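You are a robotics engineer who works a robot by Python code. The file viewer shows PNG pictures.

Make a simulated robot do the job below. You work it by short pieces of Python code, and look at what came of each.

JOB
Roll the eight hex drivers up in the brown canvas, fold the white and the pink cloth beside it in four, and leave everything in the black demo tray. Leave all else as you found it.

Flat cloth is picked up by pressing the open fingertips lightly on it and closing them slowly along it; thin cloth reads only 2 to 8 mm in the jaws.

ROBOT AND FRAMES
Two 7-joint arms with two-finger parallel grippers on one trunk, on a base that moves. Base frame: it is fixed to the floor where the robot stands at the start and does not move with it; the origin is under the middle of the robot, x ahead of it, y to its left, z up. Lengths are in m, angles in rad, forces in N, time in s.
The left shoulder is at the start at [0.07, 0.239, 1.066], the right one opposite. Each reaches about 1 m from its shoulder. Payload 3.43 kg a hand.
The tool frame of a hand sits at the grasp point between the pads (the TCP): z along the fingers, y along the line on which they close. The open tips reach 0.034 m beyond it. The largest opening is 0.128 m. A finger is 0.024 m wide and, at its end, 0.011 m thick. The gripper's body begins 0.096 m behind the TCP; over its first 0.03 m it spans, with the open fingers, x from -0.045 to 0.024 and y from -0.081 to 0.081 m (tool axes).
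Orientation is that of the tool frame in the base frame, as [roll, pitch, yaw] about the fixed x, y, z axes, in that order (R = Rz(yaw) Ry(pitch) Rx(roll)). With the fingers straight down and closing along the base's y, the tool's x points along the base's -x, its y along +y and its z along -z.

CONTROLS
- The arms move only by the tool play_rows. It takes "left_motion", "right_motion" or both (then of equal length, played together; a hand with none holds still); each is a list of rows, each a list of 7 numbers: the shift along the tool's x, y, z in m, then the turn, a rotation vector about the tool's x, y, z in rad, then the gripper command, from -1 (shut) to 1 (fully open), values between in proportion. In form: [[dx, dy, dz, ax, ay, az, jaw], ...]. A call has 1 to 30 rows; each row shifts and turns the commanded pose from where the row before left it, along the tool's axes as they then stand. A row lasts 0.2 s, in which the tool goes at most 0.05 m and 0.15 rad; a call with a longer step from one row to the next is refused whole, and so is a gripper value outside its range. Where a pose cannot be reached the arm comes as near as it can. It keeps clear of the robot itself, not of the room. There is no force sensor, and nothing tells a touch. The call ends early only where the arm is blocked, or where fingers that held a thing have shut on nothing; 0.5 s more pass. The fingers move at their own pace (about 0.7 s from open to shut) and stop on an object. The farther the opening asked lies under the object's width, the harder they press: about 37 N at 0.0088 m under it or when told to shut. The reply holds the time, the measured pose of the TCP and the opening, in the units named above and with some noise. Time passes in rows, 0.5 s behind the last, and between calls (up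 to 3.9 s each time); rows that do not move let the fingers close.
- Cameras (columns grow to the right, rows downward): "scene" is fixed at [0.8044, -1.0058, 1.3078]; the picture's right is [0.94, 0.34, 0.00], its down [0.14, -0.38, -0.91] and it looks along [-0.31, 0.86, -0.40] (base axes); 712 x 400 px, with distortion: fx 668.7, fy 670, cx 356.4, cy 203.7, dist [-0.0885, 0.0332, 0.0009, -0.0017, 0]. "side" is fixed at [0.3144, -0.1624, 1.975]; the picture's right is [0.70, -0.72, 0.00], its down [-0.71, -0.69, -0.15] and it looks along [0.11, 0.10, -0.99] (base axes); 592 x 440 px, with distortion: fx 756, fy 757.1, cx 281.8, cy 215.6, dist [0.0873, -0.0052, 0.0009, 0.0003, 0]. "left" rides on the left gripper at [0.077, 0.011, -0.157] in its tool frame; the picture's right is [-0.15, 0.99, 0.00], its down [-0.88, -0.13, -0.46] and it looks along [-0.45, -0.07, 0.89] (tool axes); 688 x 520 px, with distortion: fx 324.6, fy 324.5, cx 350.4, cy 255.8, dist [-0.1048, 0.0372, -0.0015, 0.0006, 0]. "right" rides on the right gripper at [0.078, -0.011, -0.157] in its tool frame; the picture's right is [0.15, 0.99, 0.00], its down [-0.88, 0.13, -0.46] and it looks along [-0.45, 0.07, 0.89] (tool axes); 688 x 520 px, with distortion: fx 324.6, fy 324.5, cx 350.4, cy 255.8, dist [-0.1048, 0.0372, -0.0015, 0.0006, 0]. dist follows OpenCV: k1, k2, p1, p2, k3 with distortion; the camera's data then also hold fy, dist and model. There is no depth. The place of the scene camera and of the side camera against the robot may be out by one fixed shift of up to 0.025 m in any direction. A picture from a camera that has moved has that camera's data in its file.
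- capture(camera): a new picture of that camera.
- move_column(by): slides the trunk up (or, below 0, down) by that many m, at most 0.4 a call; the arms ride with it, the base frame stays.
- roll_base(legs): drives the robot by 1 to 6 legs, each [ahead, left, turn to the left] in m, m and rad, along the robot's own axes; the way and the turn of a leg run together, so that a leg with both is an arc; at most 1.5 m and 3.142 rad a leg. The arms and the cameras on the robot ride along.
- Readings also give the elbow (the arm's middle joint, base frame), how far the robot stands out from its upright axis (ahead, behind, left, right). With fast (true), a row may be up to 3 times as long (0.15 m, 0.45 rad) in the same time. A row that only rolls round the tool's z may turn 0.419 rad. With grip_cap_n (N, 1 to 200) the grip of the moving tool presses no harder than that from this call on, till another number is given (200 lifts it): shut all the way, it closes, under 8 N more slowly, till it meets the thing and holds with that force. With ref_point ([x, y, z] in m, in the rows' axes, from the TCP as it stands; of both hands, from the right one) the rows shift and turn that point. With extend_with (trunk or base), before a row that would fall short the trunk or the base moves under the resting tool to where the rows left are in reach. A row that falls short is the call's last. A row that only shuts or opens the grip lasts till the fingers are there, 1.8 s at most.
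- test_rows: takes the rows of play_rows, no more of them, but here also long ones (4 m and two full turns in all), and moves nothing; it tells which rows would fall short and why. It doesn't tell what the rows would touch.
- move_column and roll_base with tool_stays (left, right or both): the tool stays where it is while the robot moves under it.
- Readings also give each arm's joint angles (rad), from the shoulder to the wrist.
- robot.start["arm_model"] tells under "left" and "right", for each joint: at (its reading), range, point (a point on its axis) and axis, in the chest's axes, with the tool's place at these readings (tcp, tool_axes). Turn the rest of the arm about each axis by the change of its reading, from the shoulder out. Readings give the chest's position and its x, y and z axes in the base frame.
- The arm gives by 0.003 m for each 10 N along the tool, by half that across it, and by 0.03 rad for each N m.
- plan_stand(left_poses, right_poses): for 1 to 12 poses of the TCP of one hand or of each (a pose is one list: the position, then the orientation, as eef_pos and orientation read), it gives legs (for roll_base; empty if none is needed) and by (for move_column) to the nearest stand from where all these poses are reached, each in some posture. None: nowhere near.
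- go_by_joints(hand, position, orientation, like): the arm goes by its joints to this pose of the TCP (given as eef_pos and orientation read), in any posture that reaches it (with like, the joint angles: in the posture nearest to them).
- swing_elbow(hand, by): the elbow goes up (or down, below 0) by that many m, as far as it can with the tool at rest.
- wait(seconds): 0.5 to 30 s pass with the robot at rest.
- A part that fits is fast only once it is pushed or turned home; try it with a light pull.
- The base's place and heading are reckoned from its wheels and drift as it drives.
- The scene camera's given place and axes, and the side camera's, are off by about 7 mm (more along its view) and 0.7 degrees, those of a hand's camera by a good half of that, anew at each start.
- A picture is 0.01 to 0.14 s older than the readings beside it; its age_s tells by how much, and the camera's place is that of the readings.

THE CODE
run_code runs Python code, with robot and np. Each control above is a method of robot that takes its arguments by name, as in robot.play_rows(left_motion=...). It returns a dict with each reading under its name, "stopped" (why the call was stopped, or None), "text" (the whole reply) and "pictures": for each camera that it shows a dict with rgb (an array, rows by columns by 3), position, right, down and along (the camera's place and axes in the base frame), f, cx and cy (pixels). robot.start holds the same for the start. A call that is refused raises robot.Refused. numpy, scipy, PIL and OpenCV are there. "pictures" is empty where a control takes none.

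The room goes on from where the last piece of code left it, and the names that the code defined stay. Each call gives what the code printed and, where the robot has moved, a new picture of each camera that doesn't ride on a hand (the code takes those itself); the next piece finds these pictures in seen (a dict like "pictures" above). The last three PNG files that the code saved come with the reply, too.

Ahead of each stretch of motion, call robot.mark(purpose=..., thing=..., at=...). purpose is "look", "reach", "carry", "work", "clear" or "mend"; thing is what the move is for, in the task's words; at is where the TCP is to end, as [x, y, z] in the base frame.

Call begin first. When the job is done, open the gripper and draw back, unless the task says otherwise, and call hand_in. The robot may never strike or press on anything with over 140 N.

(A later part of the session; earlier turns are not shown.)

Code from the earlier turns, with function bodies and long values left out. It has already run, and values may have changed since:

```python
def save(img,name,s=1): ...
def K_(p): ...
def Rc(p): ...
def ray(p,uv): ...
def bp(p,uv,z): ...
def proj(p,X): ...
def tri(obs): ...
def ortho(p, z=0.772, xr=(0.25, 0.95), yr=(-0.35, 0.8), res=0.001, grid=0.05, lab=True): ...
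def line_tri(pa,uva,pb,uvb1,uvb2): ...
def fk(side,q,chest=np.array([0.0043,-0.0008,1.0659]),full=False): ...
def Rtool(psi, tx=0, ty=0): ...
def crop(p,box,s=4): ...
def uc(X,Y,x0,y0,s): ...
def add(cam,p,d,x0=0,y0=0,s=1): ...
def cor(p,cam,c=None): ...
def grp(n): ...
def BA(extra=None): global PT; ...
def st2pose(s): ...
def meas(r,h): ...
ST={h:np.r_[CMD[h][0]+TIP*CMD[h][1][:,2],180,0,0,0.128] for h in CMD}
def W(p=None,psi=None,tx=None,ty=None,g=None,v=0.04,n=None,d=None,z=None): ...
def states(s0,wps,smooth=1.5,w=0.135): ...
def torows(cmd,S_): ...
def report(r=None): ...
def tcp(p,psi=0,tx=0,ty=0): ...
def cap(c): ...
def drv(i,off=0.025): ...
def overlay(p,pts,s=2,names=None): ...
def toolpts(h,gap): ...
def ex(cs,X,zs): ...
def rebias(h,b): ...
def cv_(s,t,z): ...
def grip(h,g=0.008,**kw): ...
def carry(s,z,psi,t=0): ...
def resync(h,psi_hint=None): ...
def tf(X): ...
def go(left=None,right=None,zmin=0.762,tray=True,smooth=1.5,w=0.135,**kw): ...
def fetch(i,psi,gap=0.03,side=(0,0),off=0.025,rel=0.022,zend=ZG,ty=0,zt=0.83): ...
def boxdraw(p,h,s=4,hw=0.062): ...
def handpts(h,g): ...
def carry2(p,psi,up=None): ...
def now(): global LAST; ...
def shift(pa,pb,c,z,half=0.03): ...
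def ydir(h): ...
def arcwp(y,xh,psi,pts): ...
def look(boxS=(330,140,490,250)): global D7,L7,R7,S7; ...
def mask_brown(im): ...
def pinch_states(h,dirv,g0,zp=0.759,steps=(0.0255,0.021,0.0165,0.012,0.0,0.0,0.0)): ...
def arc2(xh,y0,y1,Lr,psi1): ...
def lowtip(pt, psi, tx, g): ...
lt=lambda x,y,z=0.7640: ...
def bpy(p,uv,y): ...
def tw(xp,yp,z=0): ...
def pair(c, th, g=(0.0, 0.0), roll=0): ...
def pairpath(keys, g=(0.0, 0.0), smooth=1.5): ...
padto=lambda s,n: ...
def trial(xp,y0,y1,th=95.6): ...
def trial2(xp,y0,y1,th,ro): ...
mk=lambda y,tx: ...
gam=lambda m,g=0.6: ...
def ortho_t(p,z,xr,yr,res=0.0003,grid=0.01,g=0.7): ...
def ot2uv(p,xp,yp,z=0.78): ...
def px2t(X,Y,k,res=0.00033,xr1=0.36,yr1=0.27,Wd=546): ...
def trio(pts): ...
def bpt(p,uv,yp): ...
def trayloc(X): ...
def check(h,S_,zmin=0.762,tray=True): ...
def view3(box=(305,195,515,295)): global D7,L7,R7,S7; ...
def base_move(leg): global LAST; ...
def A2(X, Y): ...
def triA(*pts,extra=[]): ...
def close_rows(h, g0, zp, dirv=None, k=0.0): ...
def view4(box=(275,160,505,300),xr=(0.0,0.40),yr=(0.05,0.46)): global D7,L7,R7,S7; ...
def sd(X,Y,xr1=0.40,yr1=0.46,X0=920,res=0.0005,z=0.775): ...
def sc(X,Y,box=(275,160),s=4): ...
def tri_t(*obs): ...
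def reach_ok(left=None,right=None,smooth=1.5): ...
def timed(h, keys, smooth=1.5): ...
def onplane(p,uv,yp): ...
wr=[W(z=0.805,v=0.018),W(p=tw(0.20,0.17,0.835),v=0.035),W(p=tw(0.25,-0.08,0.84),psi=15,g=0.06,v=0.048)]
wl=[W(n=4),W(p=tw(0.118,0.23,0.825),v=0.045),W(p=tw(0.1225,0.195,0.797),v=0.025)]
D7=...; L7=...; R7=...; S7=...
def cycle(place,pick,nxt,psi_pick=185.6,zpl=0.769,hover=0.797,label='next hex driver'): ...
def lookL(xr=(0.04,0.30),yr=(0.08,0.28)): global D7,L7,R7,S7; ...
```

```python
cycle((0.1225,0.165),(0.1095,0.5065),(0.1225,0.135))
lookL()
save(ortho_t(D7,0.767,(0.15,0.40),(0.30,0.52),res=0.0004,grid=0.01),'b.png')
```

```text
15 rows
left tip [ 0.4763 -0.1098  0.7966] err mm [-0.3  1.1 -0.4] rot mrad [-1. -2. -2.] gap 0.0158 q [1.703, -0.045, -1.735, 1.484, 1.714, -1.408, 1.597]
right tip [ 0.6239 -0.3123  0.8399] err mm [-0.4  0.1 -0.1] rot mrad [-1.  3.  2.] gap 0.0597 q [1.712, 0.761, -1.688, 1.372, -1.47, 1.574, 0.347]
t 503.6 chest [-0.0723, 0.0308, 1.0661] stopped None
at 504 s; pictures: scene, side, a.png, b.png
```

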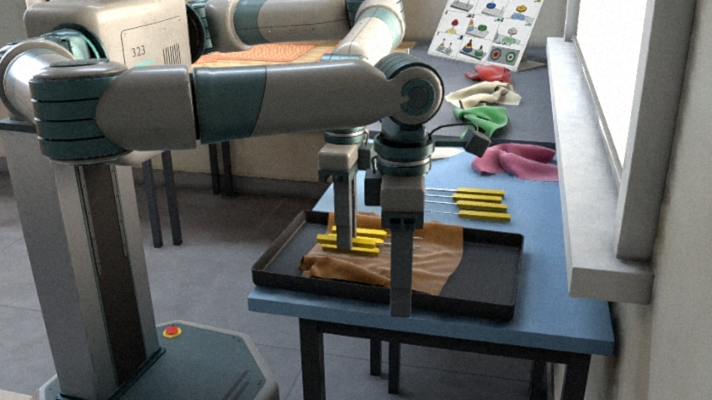

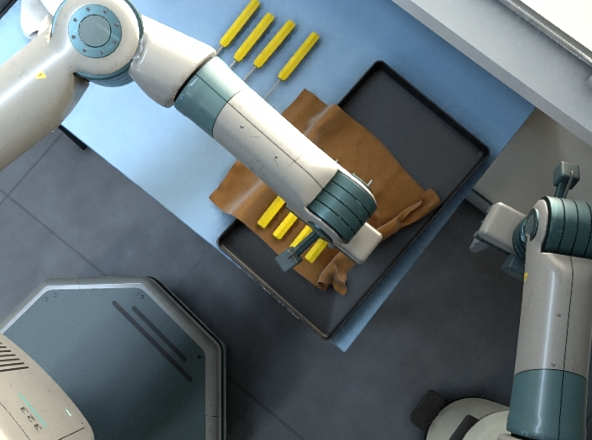

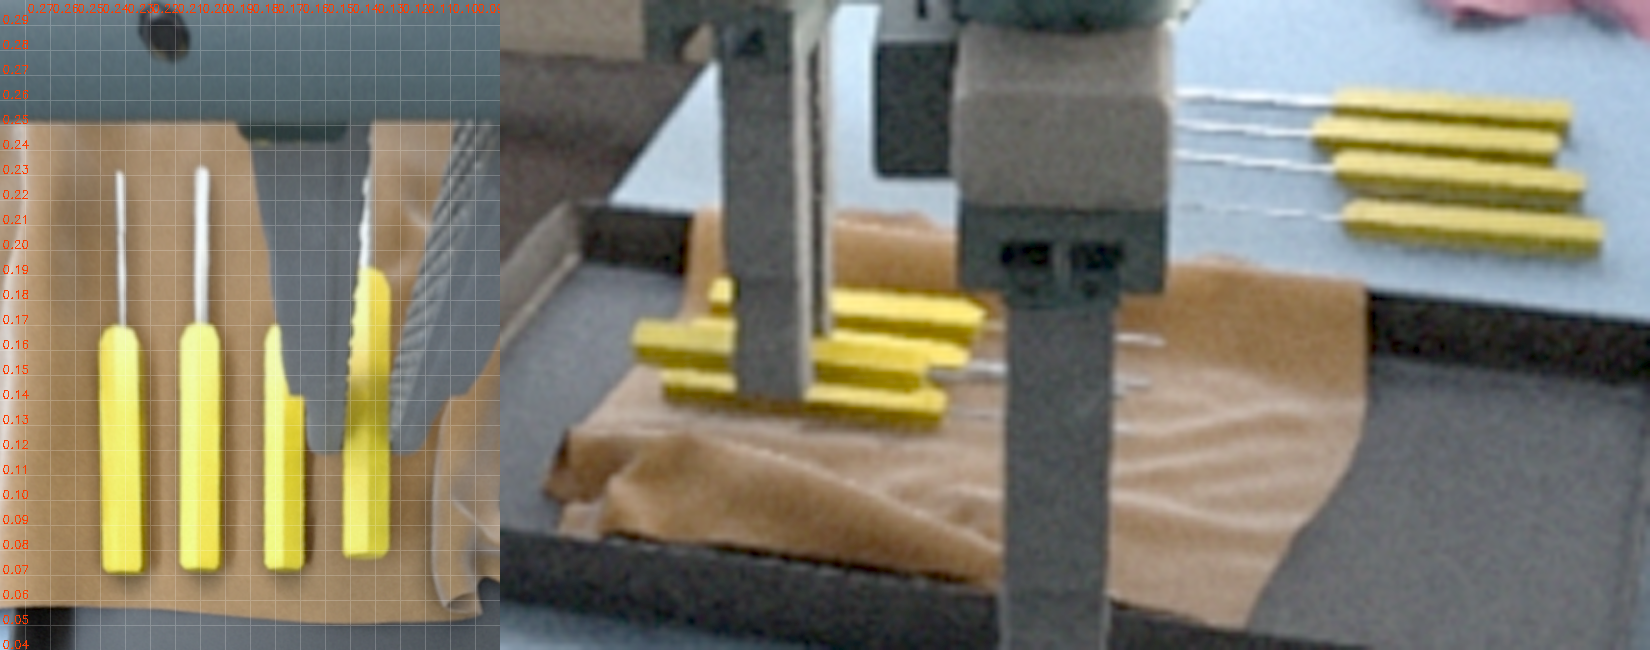

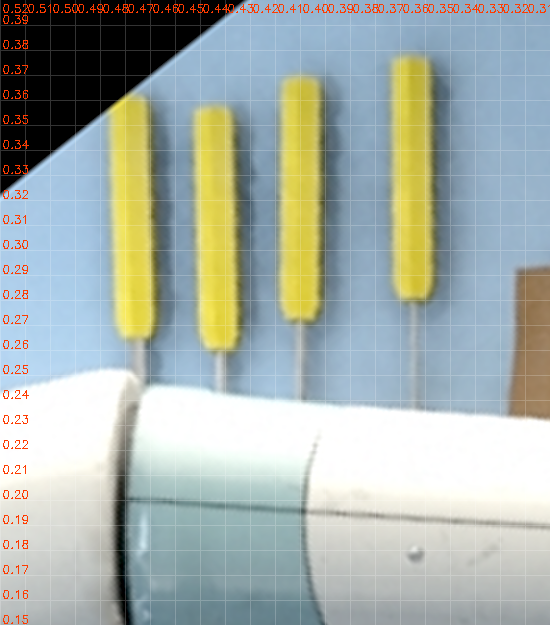

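```python
cycle((0.1225,0.1345),(0.357,0.356),(0.253,0.2145),hover=0.799)
lookL()
```

```text
11 rows
left tip [ 0.5982 -0.0178  0.7989] err mm [-0.4  1.2 -0.1] rot mrad [ 1.  3. -2.] gap 0.0158 q [1.672, 0.07, -1.735, 1.213, 1.721, -1.456, 1.216]
right tip [ 0.6239 -0.312   0.84  ] err mm [-0.4  0.4  0. ] rot mrad [-1.  3.  2.] gap 0.0597 q [1.712, 0.761, -1.688, 1.374, -1.471, 1.573, 0.347]
t 511.7 chest [-0.0721, 0.0312, 1.0668] stopped None
at 512 s; pictures: scene, side, a.png
```

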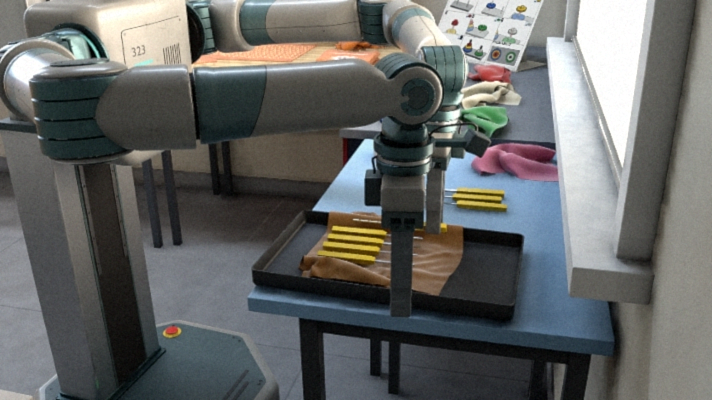

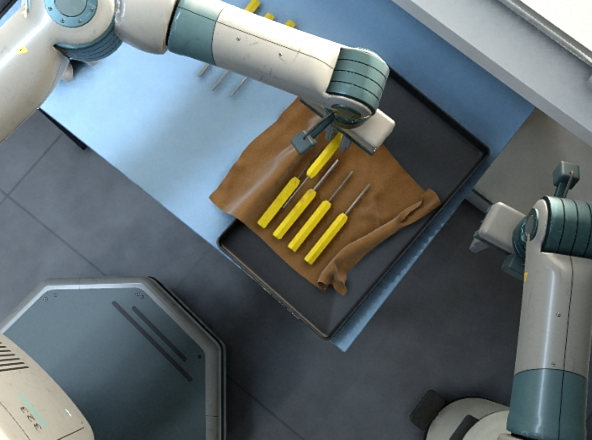

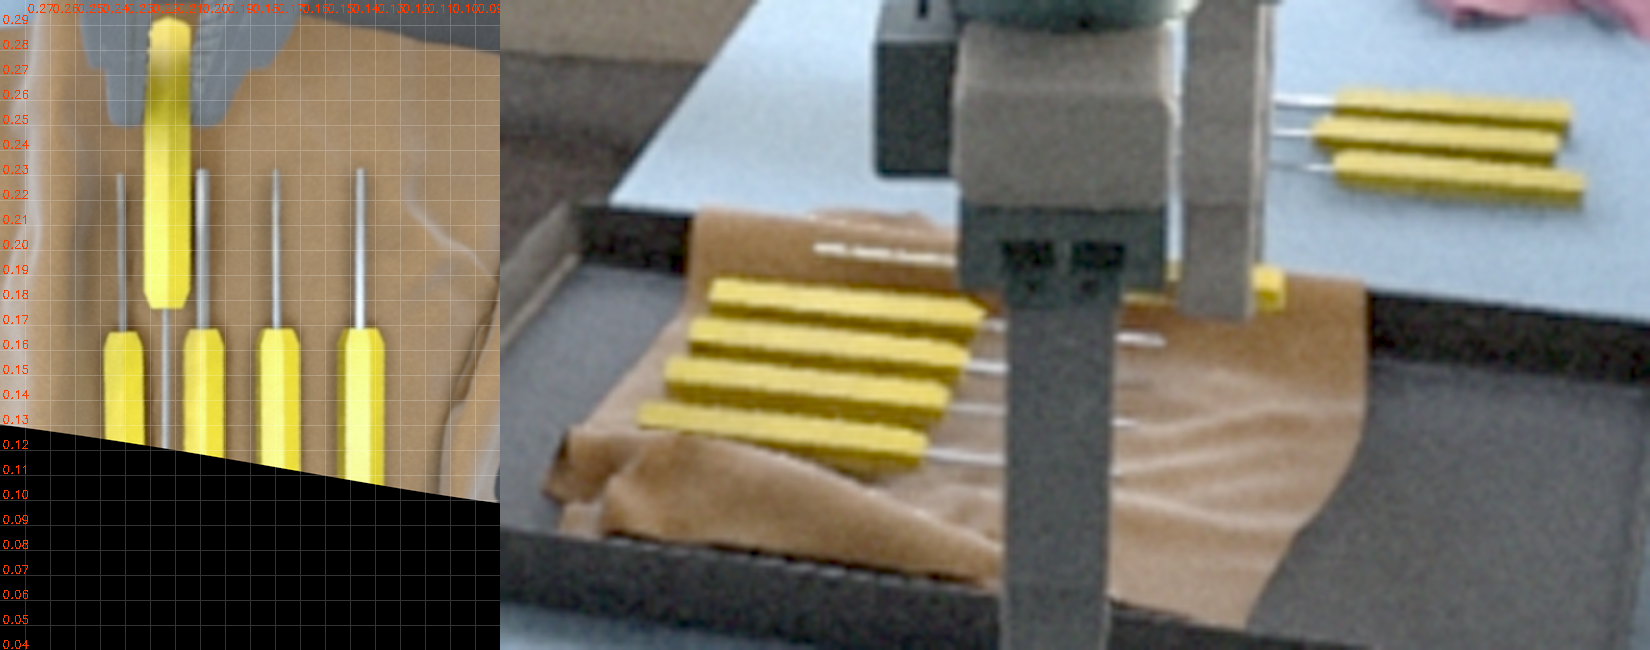

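```python
cycle((0.253,0.214),(0.350,0.3995),(0.253,0.1825),hover=0.799)
lookL()
```

```text
12 rows
left tip [ 0.6014 -0.0502  0.7983] err mm [-0.5  0.8 -0.7] rot mrad [-3. -3. -2.] gap 0.0158 q [1.651, -0.005, -1.717, 1.126, 1.703, -1.464, 1.211]
right tip [ 0.6239 -0.3122  0.8399] err mm [-0.4  0.2 -0.1] rot mrad [-1.  3.  2.] gap 0.0597 q [1.707, 0.763, -1.689, 1.375, -1.473, 1.567, 0.349]
t 519.7 chest [-0.072, 0.0309, 1.0708] stopped None
at 520 s; pictures: scene, side, a.png
```

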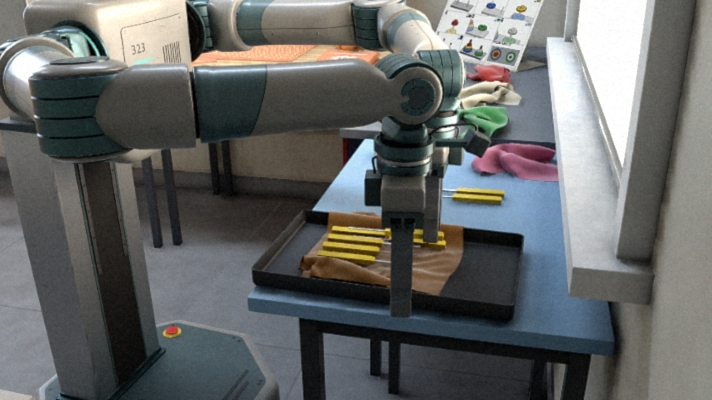

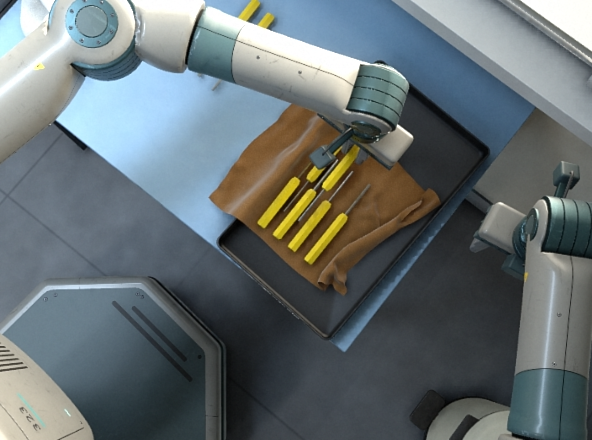

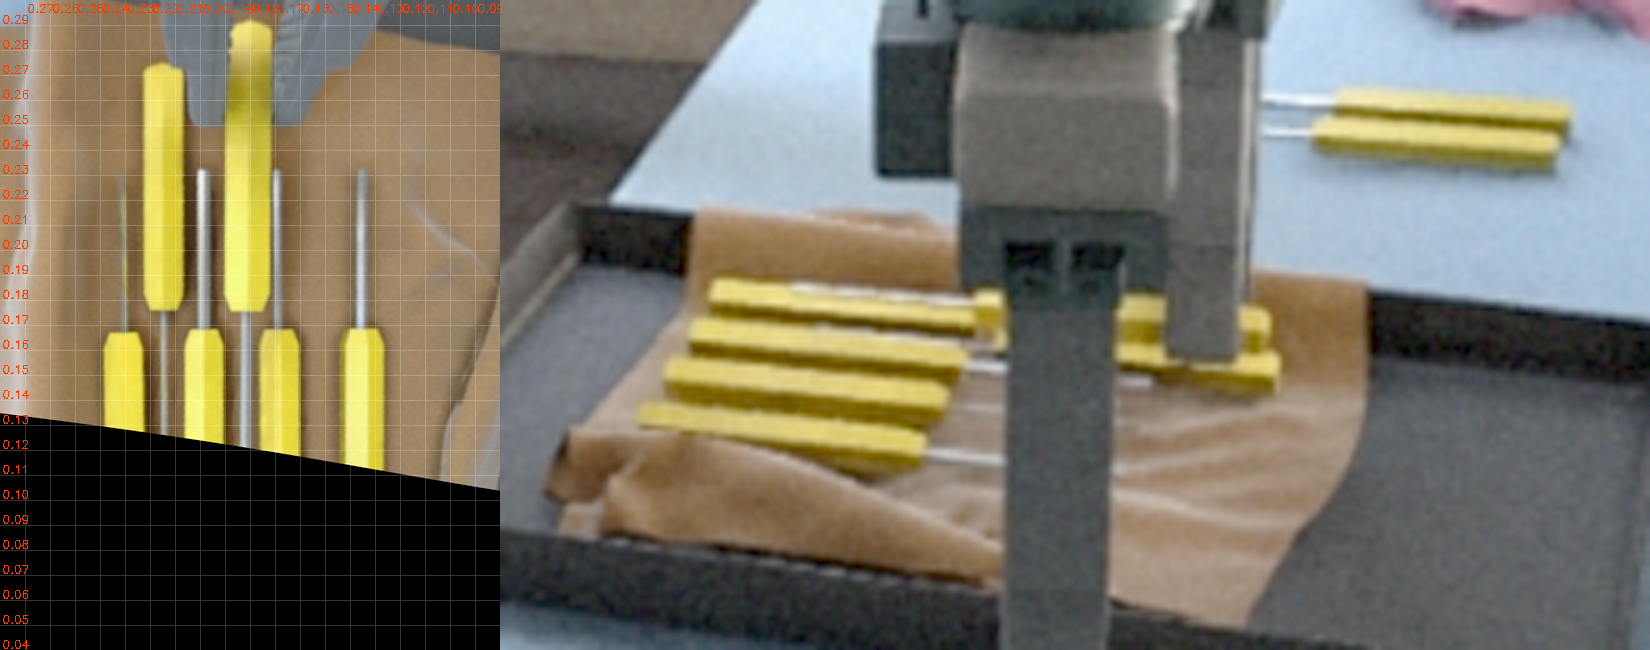

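```python
cycle((0.253,0.1825),(0.338,0.4335),(0.253,0.151),psi_pick=186.6,hover=0.799)
lookL()
save(ortho_t(D7,0.767,(0.15,0.40),(0.30,0.52),res=0.0004,grid=0.01),'b.png')
```

```text
13 rows
left tip [ 0.6044 -0.0817  0.798 ] err mm [-0.6  0.6 -1. ] rot mrad [-3. -3. -0.] gap 0.0158 q [1.644, -0.089, -1.714, 1.019, 1.707, -1.473, 1.189]
right tip [ 0.6239 -0.3123  0.8399] err mm [-0.4  0.1 -0.1] rot mrad [-1.  3.  2.] gap 0.0597 q [1.707, 0.763, -1.689, 1.375, -1.473, 1.567, 0.349]
t 527.9 chest [-0.072, 0.0307, 1.0706] stopped None
at 528 s; pictures: scene, side, a.png, b.png
```

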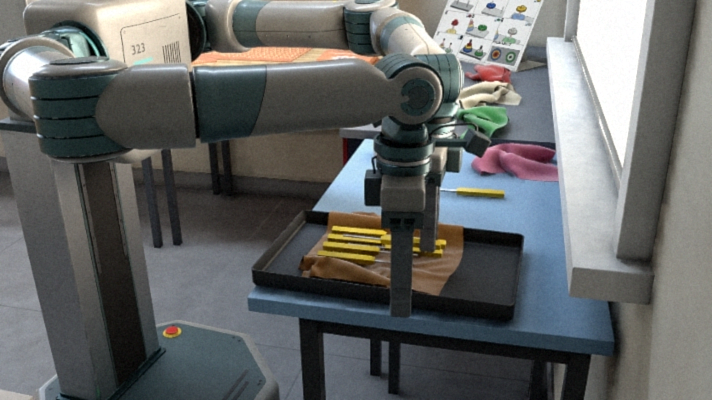

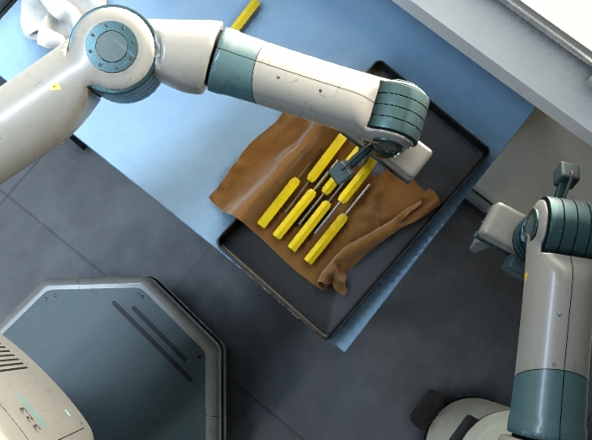

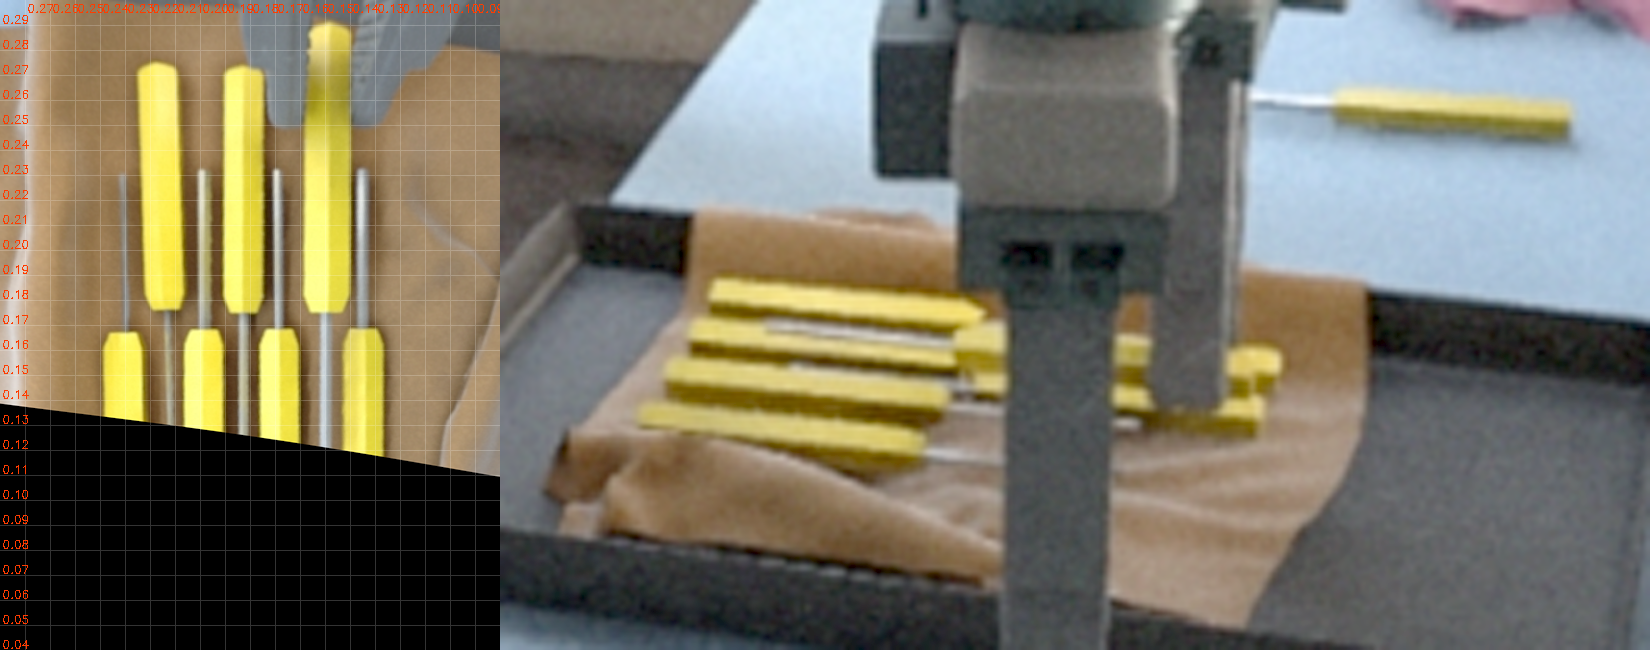

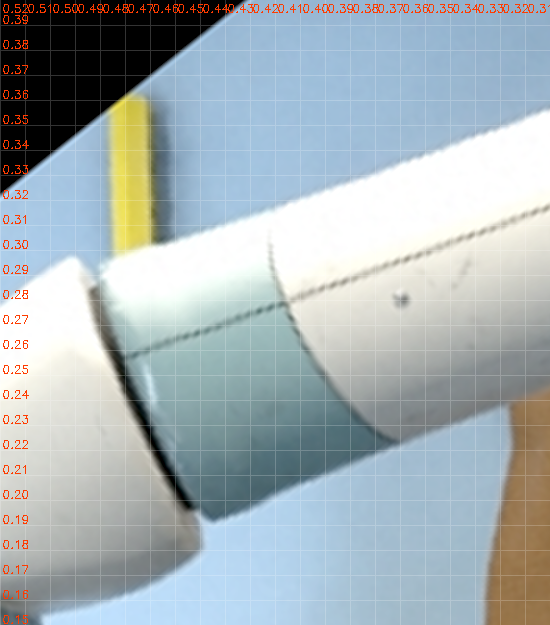

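```python
cycle((0.253,0.151),(0.342,0.4685),(0.253,0.120),psi_pick=186.6,hover=0.799)
lookL()
```

```text
15 rows
left tip [ 0.6074 -0.113   0.7977] err mm [-0.5  0.2 -1.3] rot mrad [-3.  1. -0.] gap 0.0158 q [1.639, -0.182, -1.712, 0.883, 1.721, -1.487, 1.147]
right tip [ 0.6239 -0.3121  0.84  ] err mm [-0.4  0.4  0. ] rot mrad [-2.  2.  2.] gap 0.0597 q [1.71, 0.761, -1.688, 1.375, -1.471, 1.571, 0.349]
t 537.2 chest [-0.0721, 0.0308, 1.0682] stopped None
at 537 s; pictures: scene, side, a.png
```

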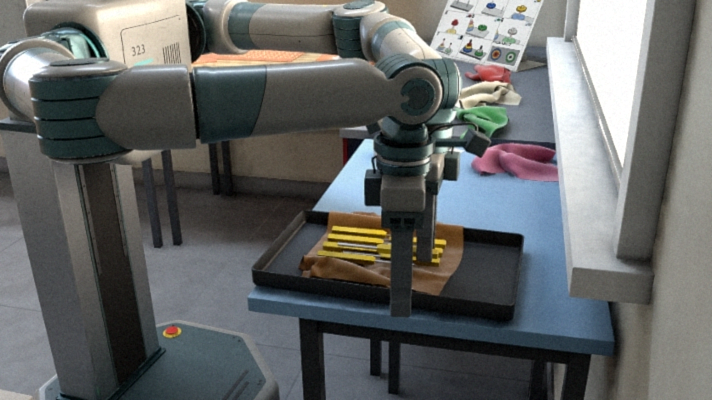

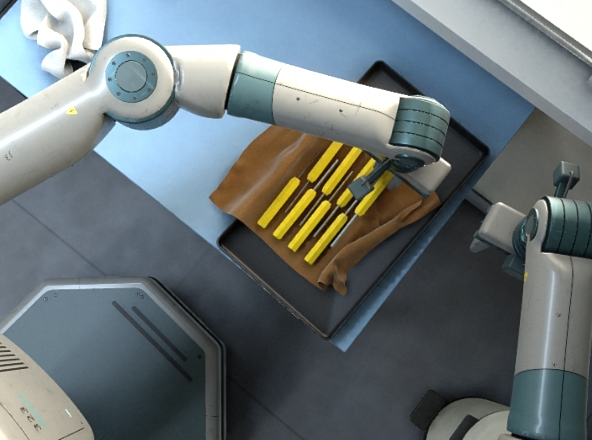

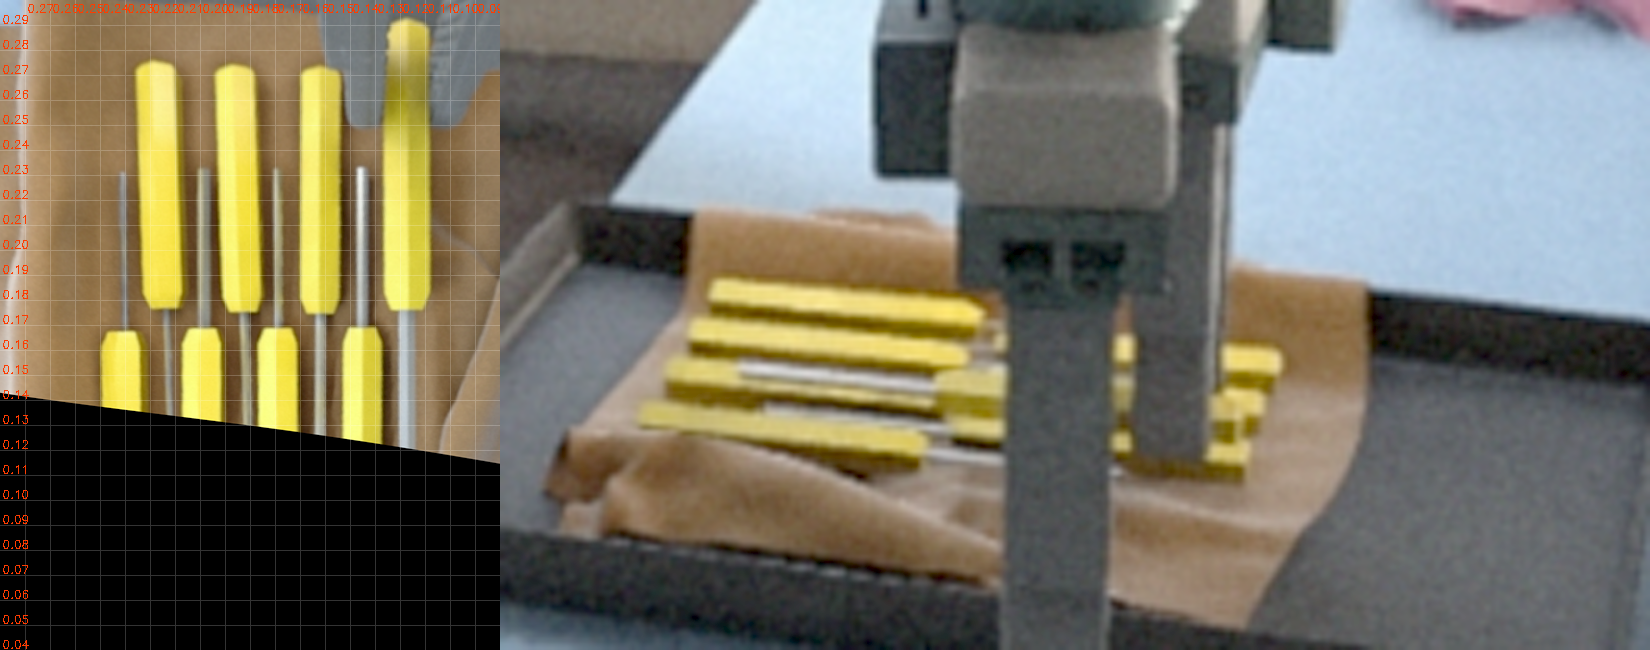

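```python
w=[W(p=tw(0.253,0.120,0.782),v=0.012),W(z=0.7705,v=0.007),W(p=tw(0.253,0.138,0.7705),psi=183.0,v=0.005)]
if reach_ok(left=w):
    robot.mark(purpose='work',thing='row of hex drivers on the canvas',at=tcp(tw(0.253,0.152,0.7705),183))
    go(left=w,tray=False,smooth=1)
    lookL()
    save(ortho_t(D7,0.772,(0.03,0.31),(0.04,0.34),res=0.0004,grid=0.02),'b.png')
```

```text
8 rows
left tip [ 0.6058 -0.095   0.7692] err mm [-0.2  0.2 -1.3] rot mrad [1. 3. 0.] gap 0.0158 q [1.607, -0.134, -1.745, 0.951, 1.707, -1.442, 1.121]
right tip [ 0.6239 -0.3124  0.8399] err mm [-0.4  0.  -0.1] rot mrad [-1.  3.  2.] gap 0.0597 q [1.707, 0.763, -1.689, 1.375, -1.473, 1.567, 0.349]
t 539.3 chest [-0.072, 0.0307, 1.0704] stopped None
at 539 s; pictures: scene, side, a.png, b.png
```

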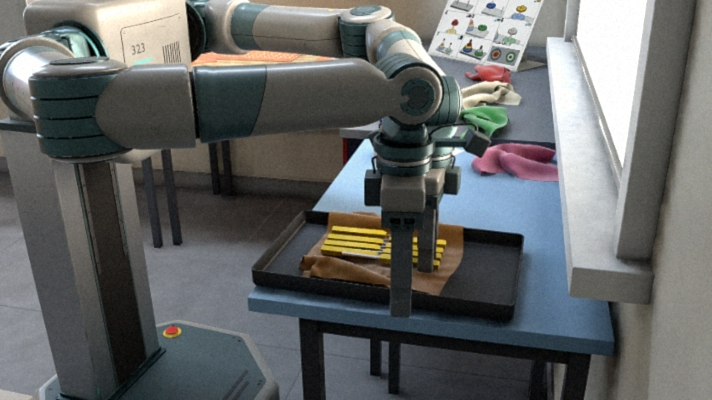

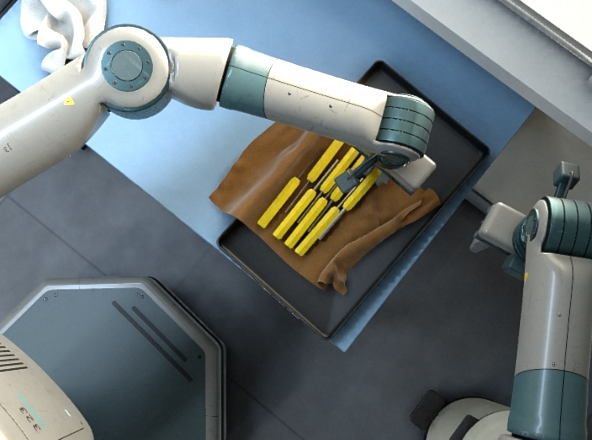

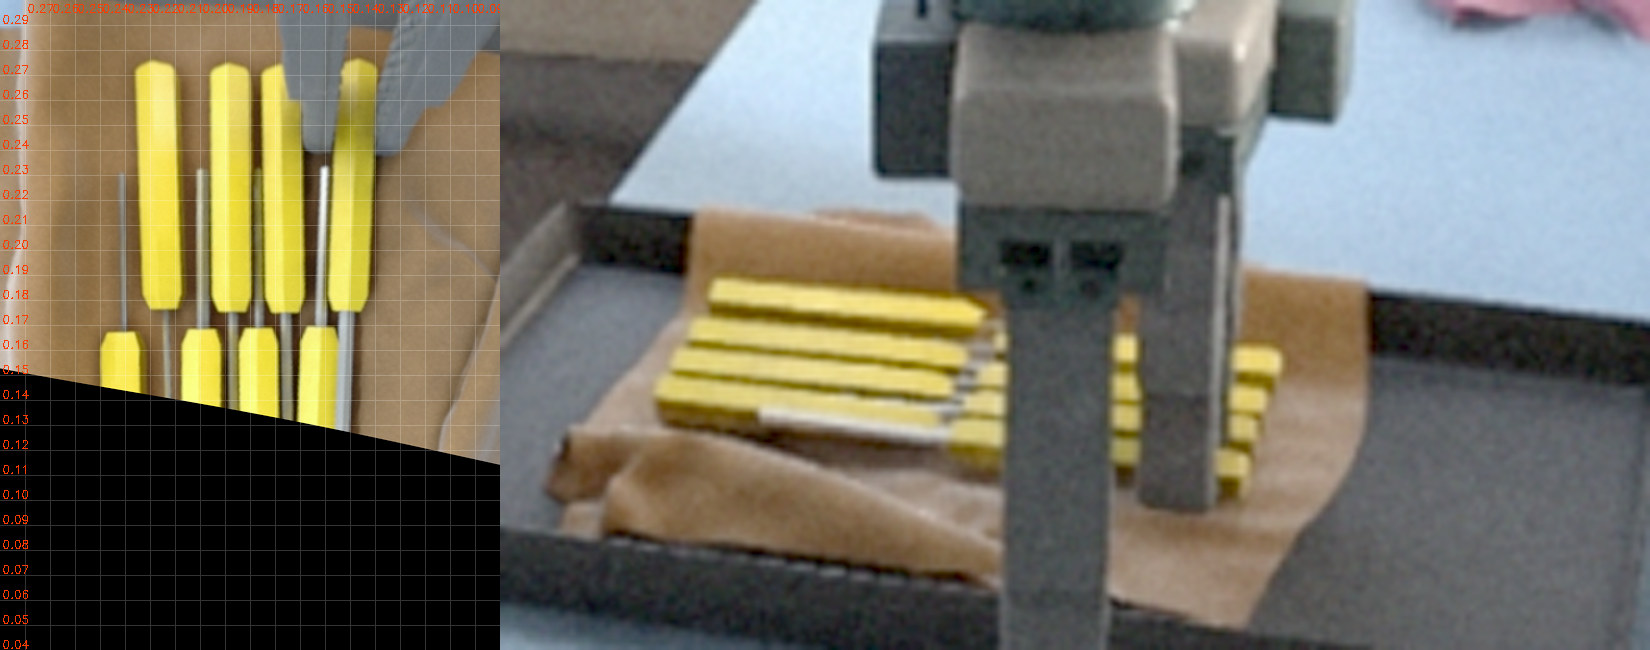

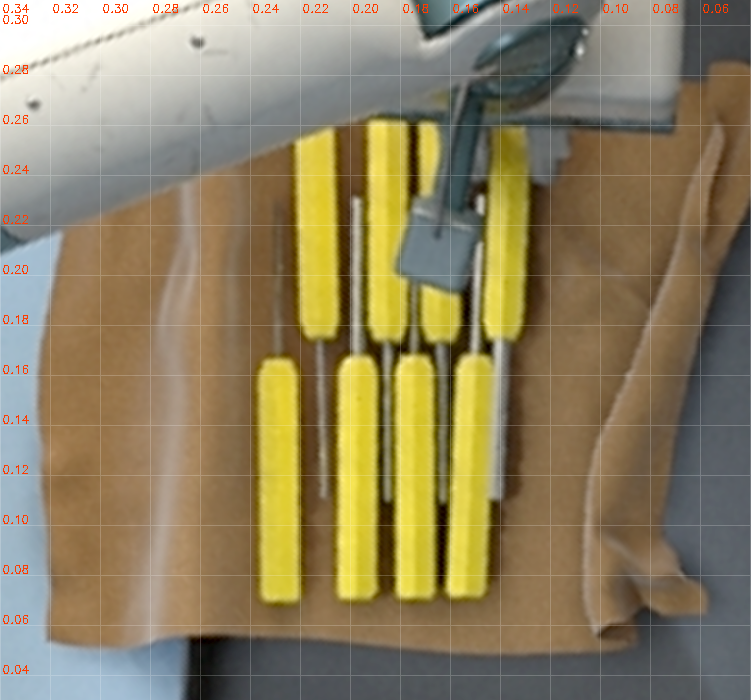

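```python
go(left=[W(p=tw(0.253,0.138,0.7692),n=1),W(p=tw(0.253,0.1365,0.7697),g=0.021,n=2),W(d=[0,0,0.0005],n=0.7)],tray=False,smooth=1,quiet=True)
wl=[W(z=0.80,v=0.018),W(p=tw(0.20,0.17,0.822),psi=185.6,ty=-5,g=0.08,v=0.035),W(p=tw(0.105,0.1815,0.812),ty=-10,g=0.119,v=0.035),W(z=0.797,v=0.015)]
wr=[W(n=4),W(p=tw(0.255,0.02,0.84),psi=8,ty=6,g=0.09,v=0.04),W(p=tw(0.25,0.165,0.82),psi=5.6,ty=8,g=0.113,v=0.045),W(p=tw(0.25,0.1745,0.797),v=0.02)]
if reach_ok(wl,wr):
    robot.mark(purpose='reach',thing='row of hex drivers on the canvas',at=tcp(tw(0.105,0.1815,0.7695),185.6,0,-10))
    go(left=wl,right=wr,tray=False,smooth=1.2)
    R7=cap('right');L7=cap('left');S7=cap('scene');D7=cap('side')
    save(np.hstack([R7['rgb'][:400],L7['rgb'][:400]]),'a.png',1.35)
    save(np.hstack([ortho_t(R7,0.772,(0.10,0.32),(0.02,0.28),res=0.00033,grid=0.01),ortho_t(L7,0.772,(0.02,0.24),(0.02,0.28),res=0.00033,grid=0.01)]),'b.png')
```

```text
13 rows
left tip [ 0.4539 -0.0658  0.7954] err mm [-0.6  0.5 -1.6] rot mrad [-1.  2.  2.] gap 0.1188 q [1.759, 0.051, -1.798, 1.801, 1.529, -1.344, 1.848]
right tip [ 0.5995 -0.0588  0.7968] err mm [-0.2  0.3 -0.2] rot mrad [ 0. -3. -1.] gap 0.1115 q [1.635, 0.33, -1.698, 1.283, -1.374, 1.566, 0.848]
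t 544.2 chest [-0.0721, 0.0319, 1.0699] stopped None
at 544 s; pictures: scene, side, a.png, b.png
```

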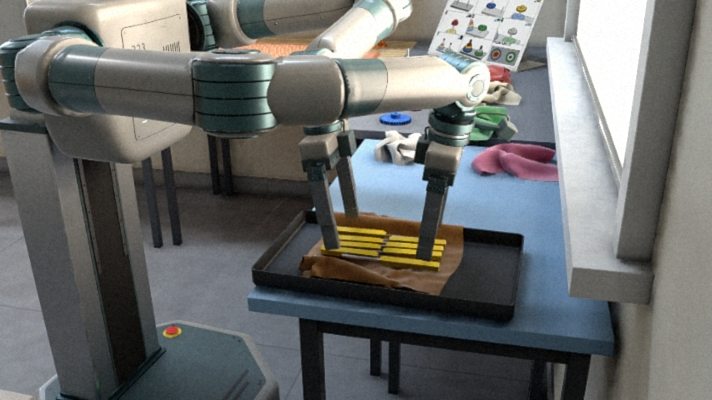

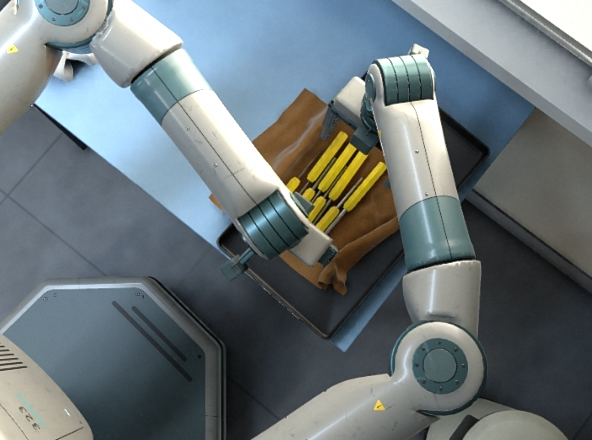

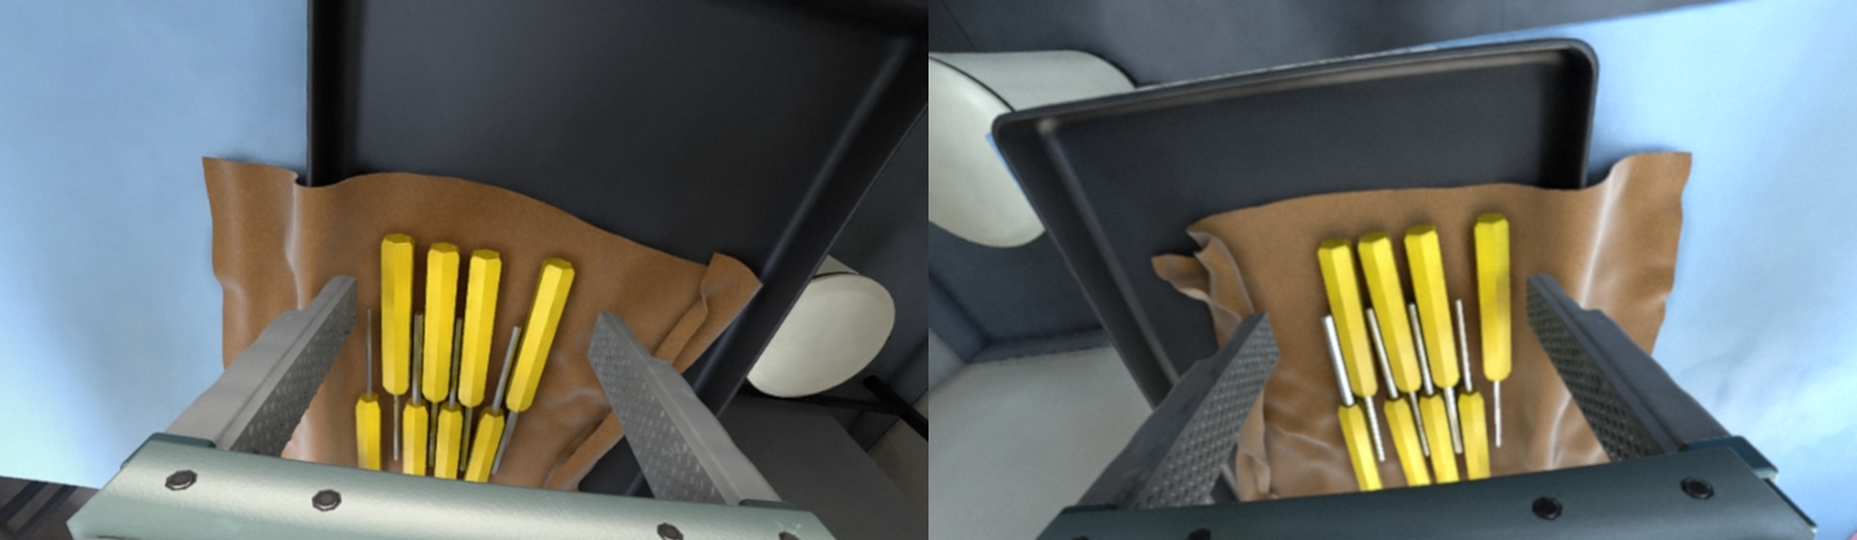

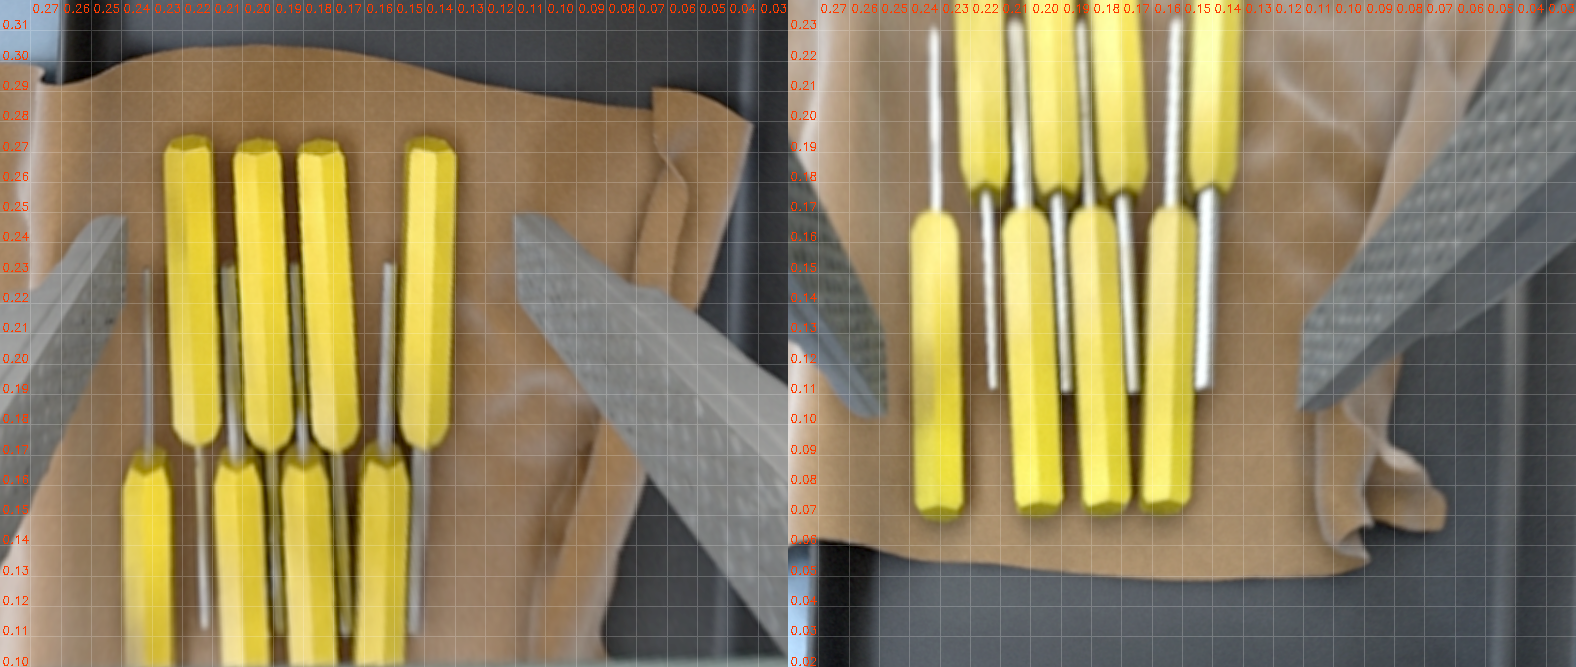

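```python
go(left=[W(z=0.78,v=0.012),W(z=0.7705,v=0.007)],right=[W(z=0.78,v=0.012),W(z=0.7695,v=0.007)],tray=False,smooth=1,quiet=True)
robot.mark(purpose='work',thing='row of hex drivers on the canvas',at=tcp(tw(0.105,0.169,0.7705),185.6,0,-10))
go(left=[W(p=tw(0.105,0.169,0.7705),g=0.094,n=6)],right=[W(p=tw(0.25,0.1625,0.7695),g=0.087,n=6)],tray=False,smooth=0)
R7=cap('right');L7=cap('left');S7=cap('scene');D7=cap('side')
save(np.hstack([R7['rgb'][:400],L7['rgb'][:400]]),'a.png',1.35)
save(np.hstack([ortho_t(R7,0.772,(0.10,0.32),(0.02,0.28),res=0.00033,grid=0.01),ortho_t(L7,0.772,(0.02,0.24),(0.02,0.28),res=0.00033,grid=0.01)]),'b.png')
```

```text
6 rows
left tip [ 0.4547 -0.0784  0.7692] err mm [-1.1  0.3 -1.3] rot mrad [2. 1. 3.] gap 0.0941 q [1.714, 0.014, -1.819, 1.765, 1.487, -1.332, 1.857]
right tip [ 0.6006 -0.0707  0.7689] err mm [-0.1  0.4 -0.6] rot mrad [-1.  1. -1.] gap 0.0868 q [1.599, 0.347, -1.71, 1.283, -1.4, 1.536, 0.829]
t 547.5 chest [-0.0722, 0.0319, 1.0699] stopped None
at 548 s; pictures: scene, side, a.png, b.png
```

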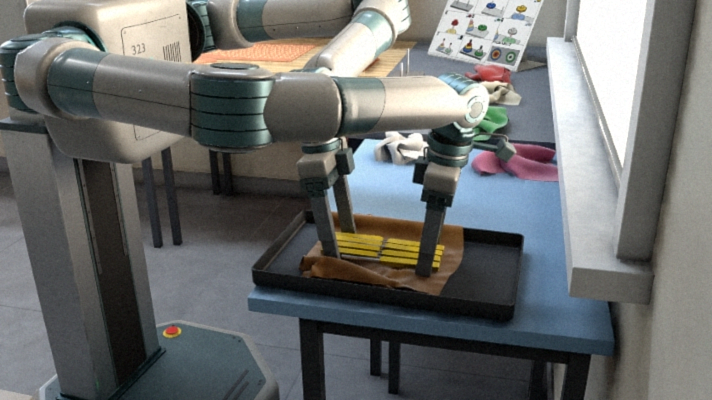

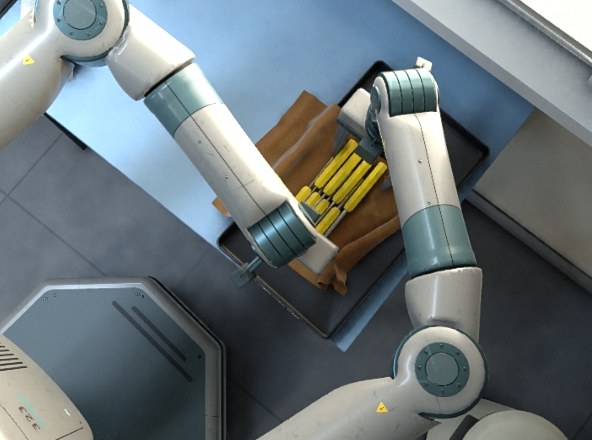

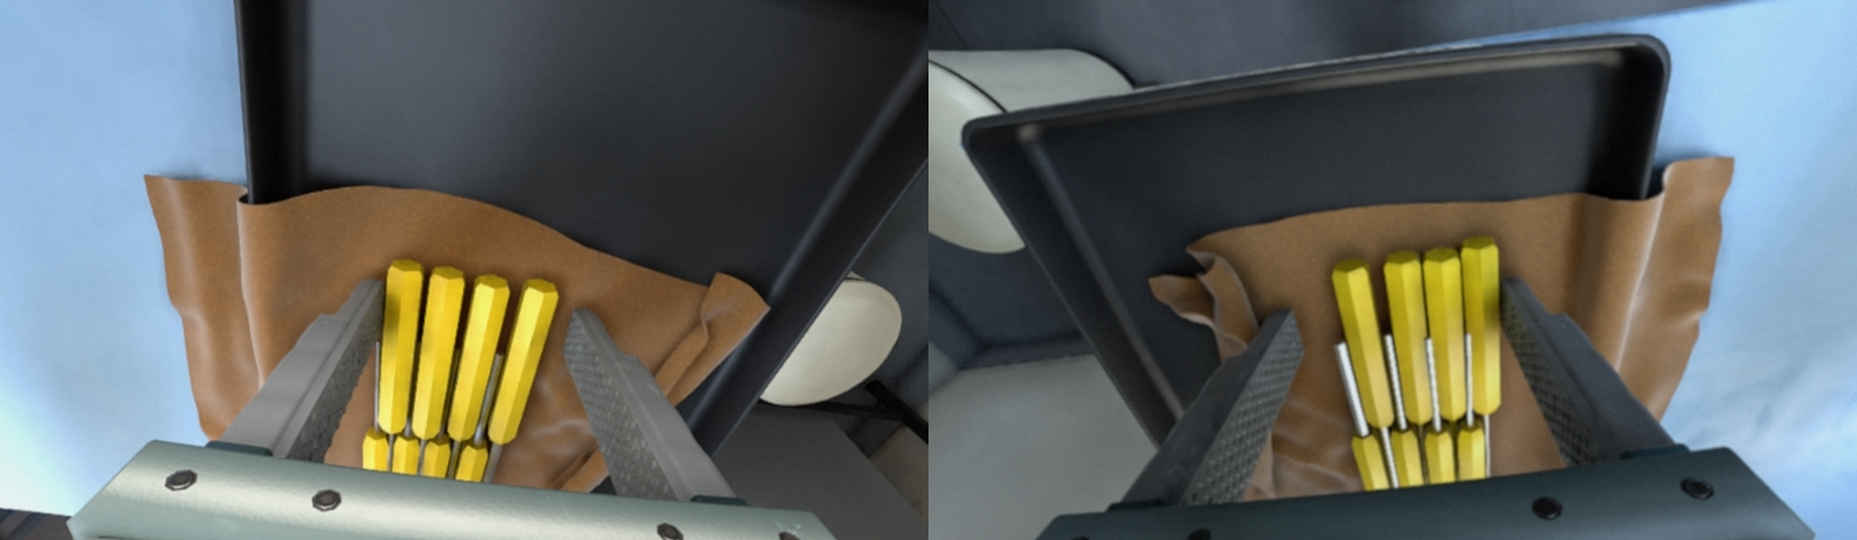

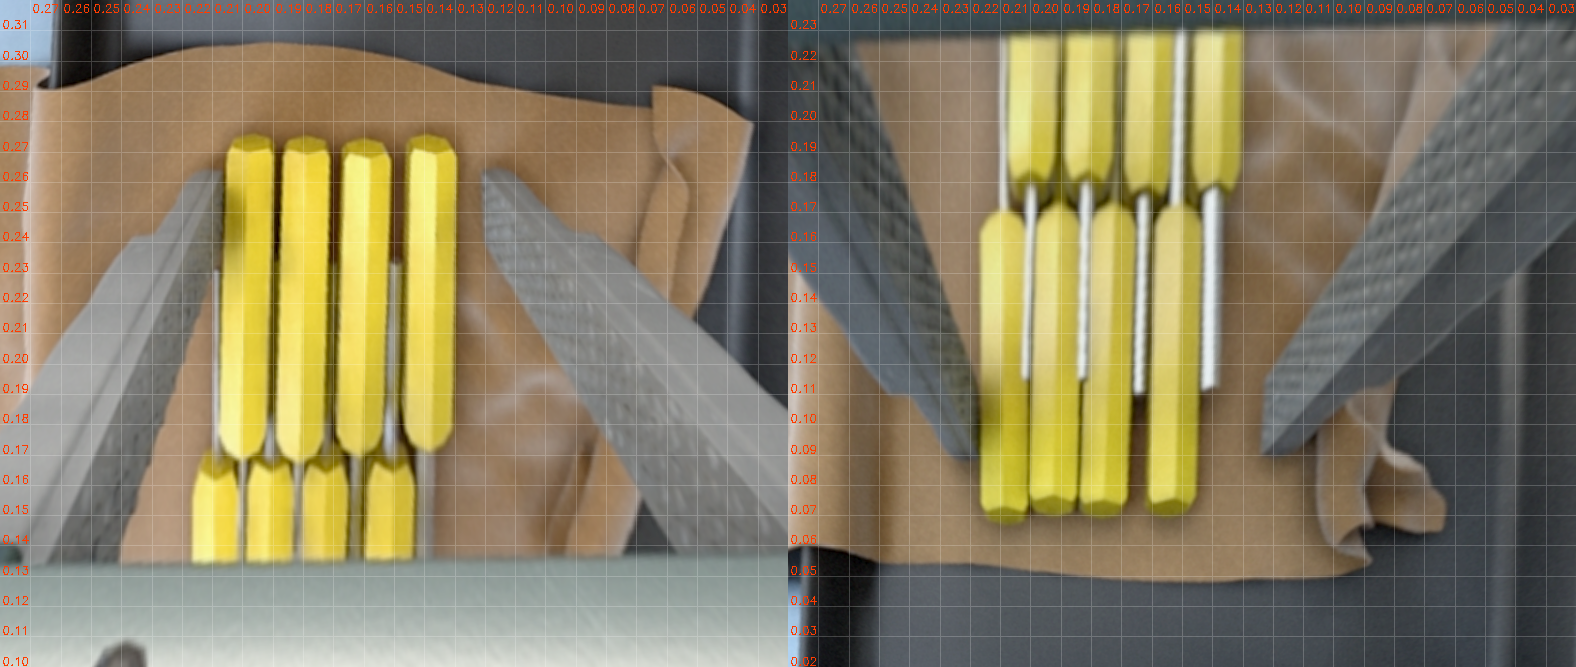

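```python
wl=[W(p=tw(0.105,0.171,0.772),g=0.099,n=1.5),W(z=0.80,v=0.018),W(p=tw(0.09,0.12,0.815),psi=160,ty=-8,g=0.06,v=0.03),W(p=tw(0.08,0.075,0.81),psi=135,g=0.03,v=0.03)]
wr=[W(p=tw(0.25,0.1645,0.771),g=0.092,n=1.5),W(z=0.80,v=0.018),W(p=tw(0.265,0.11,0.815),g=0.06,v=0.03),W(p=tw(0.27,0.06,0.81),ty=8,g=0.025,v=0.03)]
if reach_ok(wl,wr):
    robot.mark(purpose='reach',thing='inner flap of the brown canvas',at=tcp(tw(0.27,0.055,0.77),5.6,0,8))
    go(left=wl,right=wr,tray=False,smooth=1.2)
    R7=cap('right');L7=cap('left');S7=cap('scene');D7=cap('side')
    save(np.hstack([crop(R7,(230,110,450,340),4),crop(L7,(250,110,470,340),4)]),'a.png')
    save(gam(crop(S7,(285,220,475,305),9)),'b.png')
```

```text
11 rows
left tip [ 0.4393 -0.1741  0.8085] err mm [-0.8  0.6 -1.5] rot mrad [1. 1. 2.] gap 0.0294 q [1.744, -0.192, -1.742, 1.525, 1.607, -1.391, 0.923]
right tip [ 0.6306 -0.1718  0.8096] err mm [ 0.  -0.6 -0.4] rot mrad [-3.  1. -0.] gap 0.0248 q [1.646, 0.468, -1.695, 1.199, -1.389, 1.618, 0.632]
t 550.7 chest [-0.0723, 0.0309, 1.0714] stopped None
at 551 s; pictures: scene, side, a.png, b.png
```

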